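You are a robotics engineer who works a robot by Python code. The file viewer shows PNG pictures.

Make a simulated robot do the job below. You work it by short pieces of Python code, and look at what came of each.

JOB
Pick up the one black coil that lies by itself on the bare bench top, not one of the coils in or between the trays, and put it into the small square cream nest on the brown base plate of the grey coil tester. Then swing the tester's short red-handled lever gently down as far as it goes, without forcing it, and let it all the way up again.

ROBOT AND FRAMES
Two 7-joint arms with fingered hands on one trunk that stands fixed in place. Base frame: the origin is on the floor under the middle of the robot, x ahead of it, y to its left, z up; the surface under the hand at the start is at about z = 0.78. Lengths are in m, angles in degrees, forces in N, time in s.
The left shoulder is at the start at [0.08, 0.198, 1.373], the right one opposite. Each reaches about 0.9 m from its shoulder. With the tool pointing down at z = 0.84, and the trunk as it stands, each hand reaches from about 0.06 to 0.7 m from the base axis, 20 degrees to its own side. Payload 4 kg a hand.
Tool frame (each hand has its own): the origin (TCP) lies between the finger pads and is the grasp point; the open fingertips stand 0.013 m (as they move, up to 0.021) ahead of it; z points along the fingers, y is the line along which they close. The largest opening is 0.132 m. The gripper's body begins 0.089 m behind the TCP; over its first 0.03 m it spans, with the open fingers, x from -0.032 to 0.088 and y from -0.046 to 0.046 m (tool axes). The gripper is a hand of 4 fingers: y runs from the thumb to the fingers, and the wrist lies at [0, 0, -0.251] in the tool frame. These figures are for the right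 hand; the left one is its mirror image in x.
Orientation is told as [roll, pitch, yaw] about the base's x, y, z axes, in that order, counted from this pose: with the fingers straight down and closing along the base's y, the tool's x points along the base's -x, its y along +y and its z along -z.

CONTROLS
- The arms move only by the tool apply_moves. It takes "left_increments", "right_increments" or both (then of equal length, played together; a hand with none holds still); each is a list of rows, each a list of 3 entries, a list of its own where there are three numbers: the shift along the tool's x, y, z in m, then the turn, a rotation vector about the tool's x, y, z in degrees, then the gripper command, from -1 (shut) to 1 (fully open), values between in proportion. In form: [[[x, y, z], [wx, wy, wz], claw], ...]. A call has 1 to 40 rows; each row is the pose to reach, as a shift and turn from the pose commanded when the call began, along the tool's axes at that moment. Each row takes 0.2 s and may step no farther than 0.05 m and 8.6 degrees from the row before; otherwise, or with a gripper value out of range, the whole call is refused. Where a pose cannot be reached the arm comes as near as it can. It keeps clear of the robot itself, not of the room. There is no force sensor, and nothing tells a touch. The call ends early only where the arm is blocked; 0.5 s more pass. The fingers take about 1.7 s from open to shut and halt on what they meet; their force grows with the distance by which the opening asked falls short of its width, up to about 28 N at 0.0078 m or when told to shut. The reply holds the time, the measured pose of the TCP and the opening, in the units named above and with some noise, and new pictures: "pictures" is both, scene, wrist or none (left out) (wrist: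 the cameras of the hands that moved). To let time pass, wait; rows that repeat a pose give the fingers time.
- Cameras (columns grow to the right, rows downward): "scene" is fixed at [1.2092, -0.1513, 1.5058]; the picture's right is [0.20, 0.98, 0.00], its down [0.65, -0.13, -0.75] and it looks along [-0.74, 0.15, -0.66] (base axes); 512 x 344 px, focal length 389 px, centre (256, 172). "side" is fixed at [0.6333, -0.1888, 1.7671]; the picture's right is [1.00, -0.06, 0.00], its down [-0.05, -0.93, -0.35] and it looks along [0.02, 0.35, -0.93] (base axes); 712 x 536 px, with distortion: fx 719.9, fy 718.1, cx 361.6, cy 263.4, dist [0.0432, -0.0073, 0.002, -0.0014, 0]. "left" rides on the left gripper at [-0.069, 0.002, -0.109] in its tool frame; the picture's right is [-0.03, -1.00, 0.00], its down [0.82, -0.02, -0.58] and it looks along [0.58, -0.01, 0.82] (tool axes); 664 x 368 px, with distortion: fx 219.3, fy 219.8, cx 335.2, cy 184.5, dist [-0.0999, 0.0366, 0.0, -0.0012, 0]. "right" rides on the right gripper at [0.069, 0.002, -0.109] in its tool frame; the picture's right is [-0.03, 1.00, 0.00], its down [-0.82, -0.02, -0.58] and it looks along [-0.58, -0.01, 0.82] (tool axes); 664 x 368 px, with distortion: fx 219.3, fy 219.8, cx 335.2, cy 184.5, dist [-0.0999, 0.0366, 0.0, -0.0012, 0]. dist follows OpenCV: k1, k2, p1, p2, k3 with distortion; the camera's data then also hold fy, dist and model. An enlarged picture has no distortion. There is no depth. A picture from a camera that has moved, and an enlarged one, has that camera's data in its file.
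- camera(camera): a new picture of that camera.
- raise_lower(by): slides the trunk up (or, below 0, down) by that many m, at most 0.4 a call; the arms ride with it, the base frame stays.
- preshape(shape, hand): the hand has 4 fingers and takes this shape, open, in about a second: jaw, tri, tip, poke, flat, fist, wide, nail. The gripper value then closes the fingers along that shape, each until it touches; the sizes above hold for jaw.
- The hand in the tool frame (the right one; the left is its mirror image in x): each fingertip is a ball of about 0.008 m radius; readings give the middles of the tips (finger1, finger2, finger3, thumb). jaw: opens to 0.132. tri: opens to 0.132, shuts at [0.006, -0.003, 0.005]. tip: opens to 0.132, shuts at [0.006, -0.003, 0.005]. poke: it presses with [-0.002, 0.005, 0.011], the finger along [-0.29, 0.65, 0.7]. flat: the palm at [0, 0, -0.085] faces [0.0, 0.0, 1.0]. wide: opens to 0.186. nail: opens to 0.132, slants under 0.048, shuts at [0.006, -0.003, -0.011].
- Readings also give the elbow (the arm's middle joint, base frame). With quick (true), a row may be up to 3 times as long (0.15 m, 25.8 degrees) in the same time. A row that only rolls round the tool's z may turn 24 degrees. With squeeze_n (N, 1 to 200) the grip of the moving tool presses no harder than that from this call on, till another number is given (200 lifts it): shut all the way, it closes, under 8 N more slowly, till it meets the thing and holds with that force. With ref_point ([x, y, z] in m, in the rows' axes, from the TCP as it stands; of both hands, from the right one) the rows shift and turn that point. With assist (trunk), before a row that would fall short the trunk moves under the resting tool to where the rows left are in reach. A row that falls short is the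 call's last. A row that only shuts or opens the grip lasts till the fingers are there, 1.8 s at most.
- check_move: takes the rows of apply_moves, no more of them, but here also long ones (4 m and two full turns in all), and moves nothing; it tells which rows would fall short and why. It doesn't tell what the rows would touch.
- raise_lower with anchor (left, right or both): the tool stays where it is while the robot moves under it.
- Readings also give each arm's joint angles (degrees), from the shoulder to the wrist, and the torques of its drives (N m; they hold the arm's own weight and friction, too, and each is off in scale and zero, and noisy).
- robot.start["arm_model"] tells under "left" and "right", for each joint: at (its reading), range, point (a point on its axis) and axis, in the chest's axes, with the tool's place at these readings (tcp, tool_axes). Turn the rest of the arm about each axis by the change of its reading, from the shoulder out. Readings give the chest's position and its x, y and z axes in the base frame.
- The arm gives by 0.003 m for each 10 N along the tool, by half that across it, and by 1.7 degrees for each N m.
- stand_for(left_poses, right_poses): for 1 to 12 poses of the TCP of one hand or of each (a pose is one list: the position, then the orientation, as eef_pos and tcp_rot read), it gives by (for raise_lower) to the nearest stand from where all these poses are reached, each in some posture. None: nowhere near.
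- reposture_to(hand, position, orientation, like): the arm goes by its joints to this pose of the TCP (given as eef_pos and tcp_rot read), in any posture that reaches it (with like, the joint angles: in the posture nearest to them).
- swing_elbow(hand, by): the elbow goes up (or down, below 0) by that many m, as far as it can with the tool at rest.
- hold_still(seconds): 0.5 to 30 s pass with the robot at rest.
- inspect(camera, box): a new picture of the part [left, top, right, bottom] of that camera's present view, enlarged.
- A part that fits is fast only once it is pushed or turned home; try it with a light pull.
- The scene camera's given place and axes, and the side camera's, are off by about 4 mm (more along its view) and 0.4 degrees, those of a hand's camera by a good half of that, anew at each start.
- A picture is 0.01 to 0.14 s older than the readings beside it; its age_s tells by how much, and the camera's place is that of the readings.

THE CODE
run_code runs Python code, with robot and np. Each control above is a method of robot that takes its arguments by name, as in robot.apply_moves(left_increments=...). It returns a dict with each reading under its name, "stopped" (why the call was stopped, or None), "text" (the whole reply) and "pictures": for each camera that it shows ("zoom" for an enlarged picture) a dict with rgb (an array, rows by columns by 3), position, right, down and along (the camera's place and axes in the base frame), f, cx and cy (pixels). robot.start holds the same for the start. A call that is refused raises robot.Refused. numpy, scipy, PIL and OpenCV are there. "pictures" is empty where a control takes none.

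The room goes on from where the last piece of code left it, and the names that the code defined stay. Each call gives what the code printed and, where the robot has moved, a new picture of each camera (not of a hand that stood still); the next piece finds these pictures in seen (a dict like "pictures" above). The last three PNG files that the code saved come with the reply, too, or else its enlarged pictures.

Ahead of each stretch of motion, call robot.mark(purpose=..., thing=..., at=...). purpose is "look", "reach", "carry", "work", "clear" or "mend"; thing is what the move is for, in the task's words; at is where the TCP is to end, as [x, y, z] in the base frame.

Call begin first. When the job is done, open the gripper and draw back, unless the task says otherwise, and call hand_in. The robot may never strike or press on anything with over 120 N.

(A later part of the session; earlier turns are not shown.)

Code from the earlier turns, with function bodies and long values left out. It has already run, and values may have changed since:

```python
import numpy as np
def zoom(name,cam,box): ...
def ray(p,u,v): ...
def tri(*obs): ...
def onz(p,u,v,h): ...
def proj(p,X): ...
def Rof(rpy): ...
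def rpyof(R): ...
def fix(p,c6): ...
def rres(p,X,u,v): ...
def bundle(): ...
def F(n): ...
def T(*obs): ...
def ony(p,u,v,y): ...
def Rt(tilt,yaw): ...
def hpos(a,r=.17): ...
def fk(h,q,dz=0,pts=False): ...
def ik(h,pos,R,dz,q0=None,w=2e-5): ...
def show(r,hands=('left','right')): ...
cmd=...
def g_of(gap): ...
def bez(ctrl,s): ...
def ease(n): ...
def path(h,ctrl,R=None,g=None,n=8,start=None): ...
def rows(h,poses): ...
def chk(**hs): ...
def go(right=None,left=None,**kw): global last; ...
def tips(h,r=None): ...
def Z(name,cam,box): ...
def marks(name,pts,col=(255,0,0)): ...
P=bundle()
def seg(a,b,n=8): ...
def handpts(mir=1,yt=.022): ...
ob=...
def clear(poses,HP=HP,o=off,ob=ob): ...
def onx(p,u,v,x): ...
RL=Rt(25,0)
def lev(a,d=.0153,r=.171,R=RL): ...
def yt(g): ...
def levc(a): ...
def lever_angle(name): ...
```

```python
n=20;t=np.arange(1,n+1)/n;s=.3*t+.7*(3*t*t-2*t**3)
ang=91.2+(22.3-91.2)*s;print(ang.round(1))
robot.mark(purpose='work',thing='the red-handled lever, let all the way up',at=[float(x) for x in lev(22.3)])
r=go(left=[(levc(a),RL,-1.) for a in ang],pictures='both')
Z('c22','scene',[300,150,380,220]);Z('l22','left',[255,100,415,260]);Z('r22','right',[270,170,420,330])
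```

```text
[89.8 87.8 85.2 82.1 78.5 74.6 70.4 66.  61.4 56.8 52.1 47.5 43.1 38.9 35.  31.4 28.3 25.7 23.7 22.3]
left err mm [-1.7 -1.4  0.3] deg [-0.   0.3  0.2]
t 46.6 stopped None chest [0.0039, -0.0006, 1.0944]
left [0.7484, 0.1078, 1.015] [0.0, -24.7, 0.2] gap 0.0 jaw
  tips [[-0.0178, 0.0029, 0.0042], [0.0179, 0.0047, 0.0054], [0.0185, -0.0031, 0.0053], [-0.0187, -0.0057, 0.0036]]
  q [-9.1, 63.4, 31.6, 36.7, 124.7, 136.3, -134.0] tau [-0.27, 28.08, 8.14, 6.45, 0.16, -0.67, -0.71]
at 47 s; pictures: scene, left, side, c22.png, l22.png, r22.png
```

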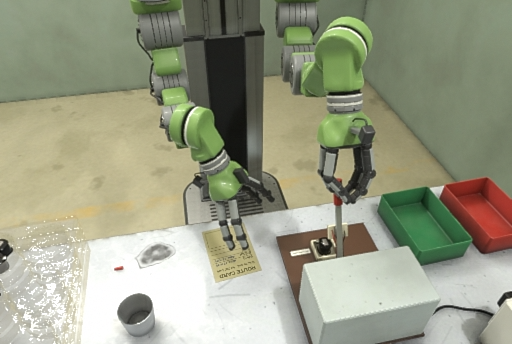

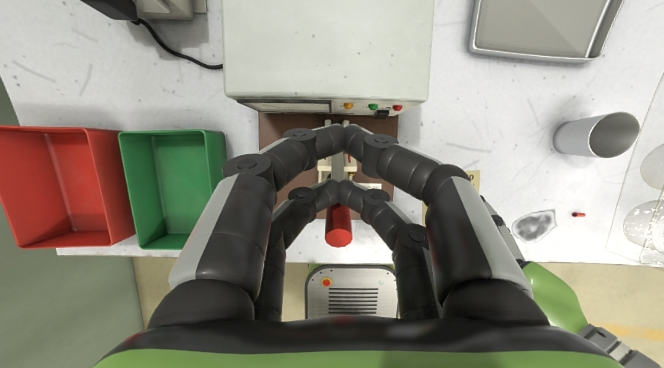

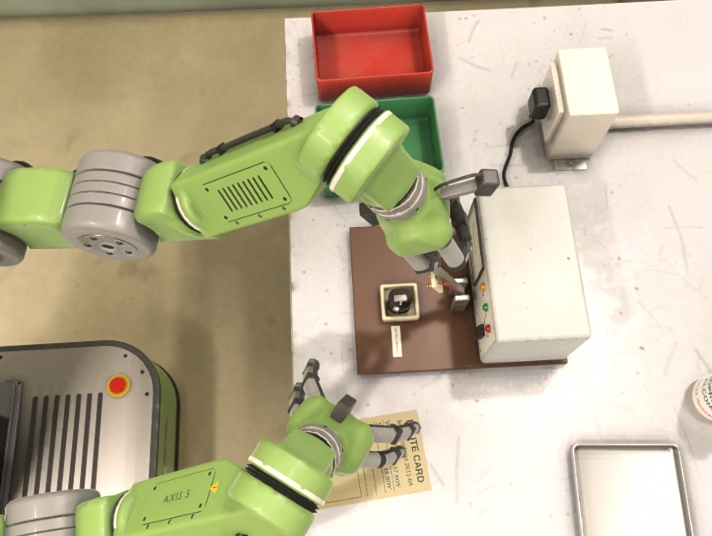

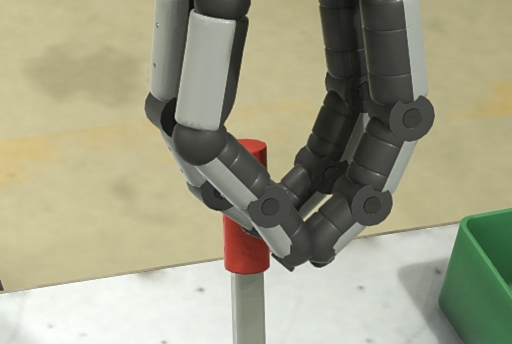

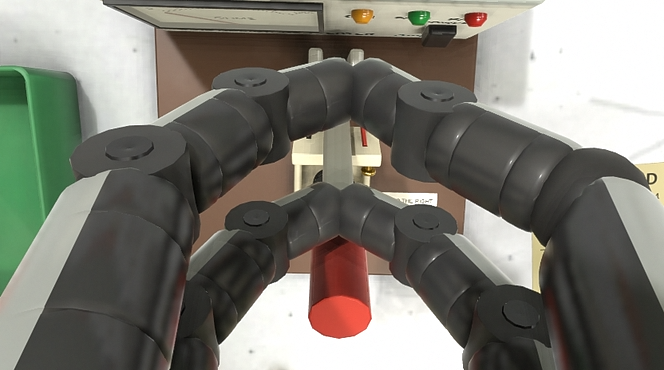

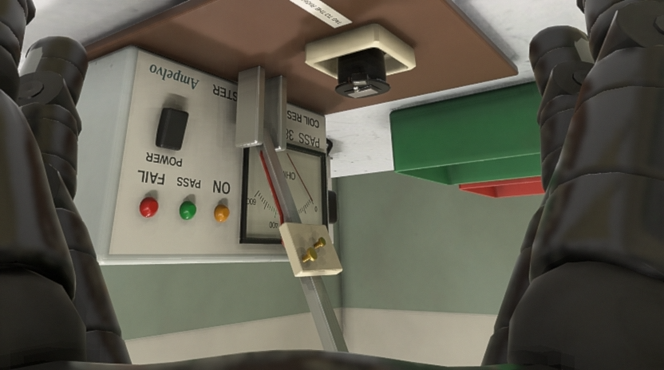

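```python
p0=cmd['left'][0];end=np.array([.65,.27,1.07]);N=11
pl=path('left',[p0-.06*RL[:,2]+[.01,.003,.004],[.72,.21,1.08],end],n=N)
pl=[(p,R,g) for (p,R,_),g in zip(pl,np.interp(np.arange(N),[0,2,10],[-1,-1,1]))]
print([clear([q],handpts(-1,yt(q[2])),np.array([-.0015,-.0014,0]),{'lever':ob['lever']})['lever'][0] for q in pl])
c=robot.check_move(left_increments=rows('left',pl));print(c['text'])
if 'every row is in reach' in c['text']:
    robot.mark(purpose='clear',thing='the red-handled lever',at=[float(x) for x in end])
    r=go(left=pl,pictures='both')
    Z('s23','side',[365,225,505,345]);Z('c23','scene',[285,170,385,270]);Z('s23n','side',[372,277,428,327])
    print('lever top',T(('s23',243,97),('c23',265,34)),'start',P['ltop'])
```

```text
[0.006, 0.007, 0.011, 0.019, 0.029, 0.041, 0.055, 0.069, 0.082, 0.089, 0.093]
every row is in reach
left fingertips at the last pose, as now bent (base frame): [[0.667, 0.272, 1.075], [0.635, 0.274, 1.059], [0.635, 0.265, 1.059], [0.667, 0.263, 1.075]]
left err mm [ 0.3 -0.4  1.7] deg [-0.18 -0.    0.12]
t 49.2 stopped None chest [0.0026, 0.0003, 1.0948]
left [0.6503, 0.2696, 1.0717] [-0.2, -25.0, 0.2] gap 0.0727 jaw
  tips [[-0.0182, 0.0444, 0.0047], [0.0183, 0.0436, 0.006], [0.0185, -0.0439, 0.0052], [-0.0177, -0.0447, 0.0058]]
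  q [8.9, 44.0, 74.0, 23.7, 114.6, 159.0, -165.6] tau [-0.43, 22.89, 6.27, 5.14, 0.18, -0.33, -0.72]
lever top (array([0.7061, 0.1083, 1.0111]), [0.0004, 0.0004]) start [0.70589879 0.10849963 1.01075249]
at 50 s; pictures: scene, left, side, s23.png, c23.png, s23n.png
```

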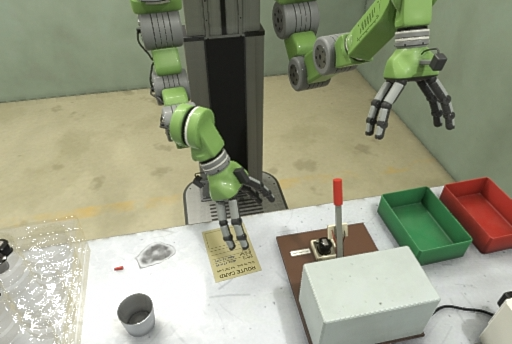

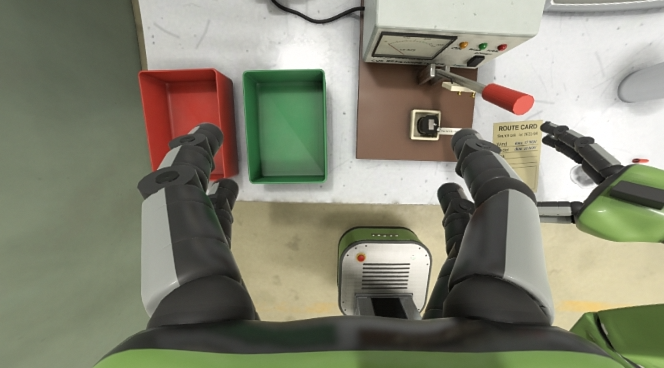

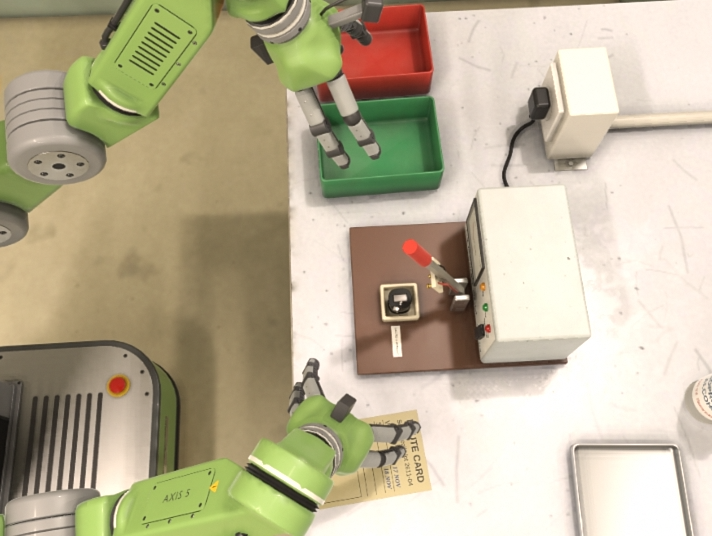

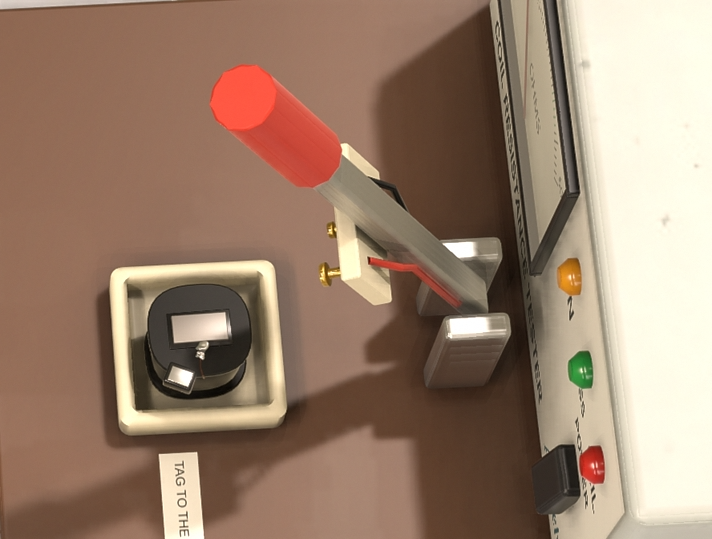

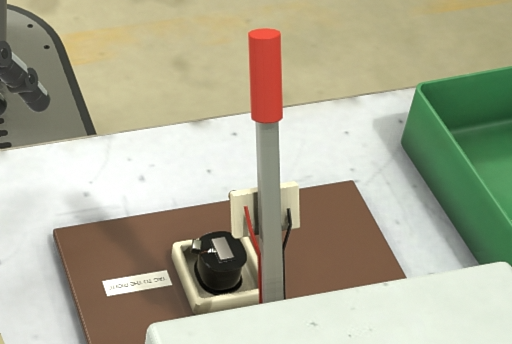

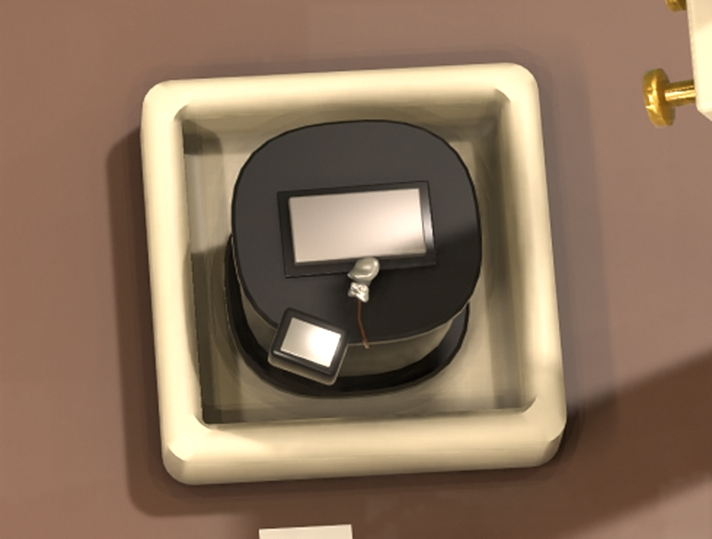

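Request:
hand_in()

```text
Handed in.
```

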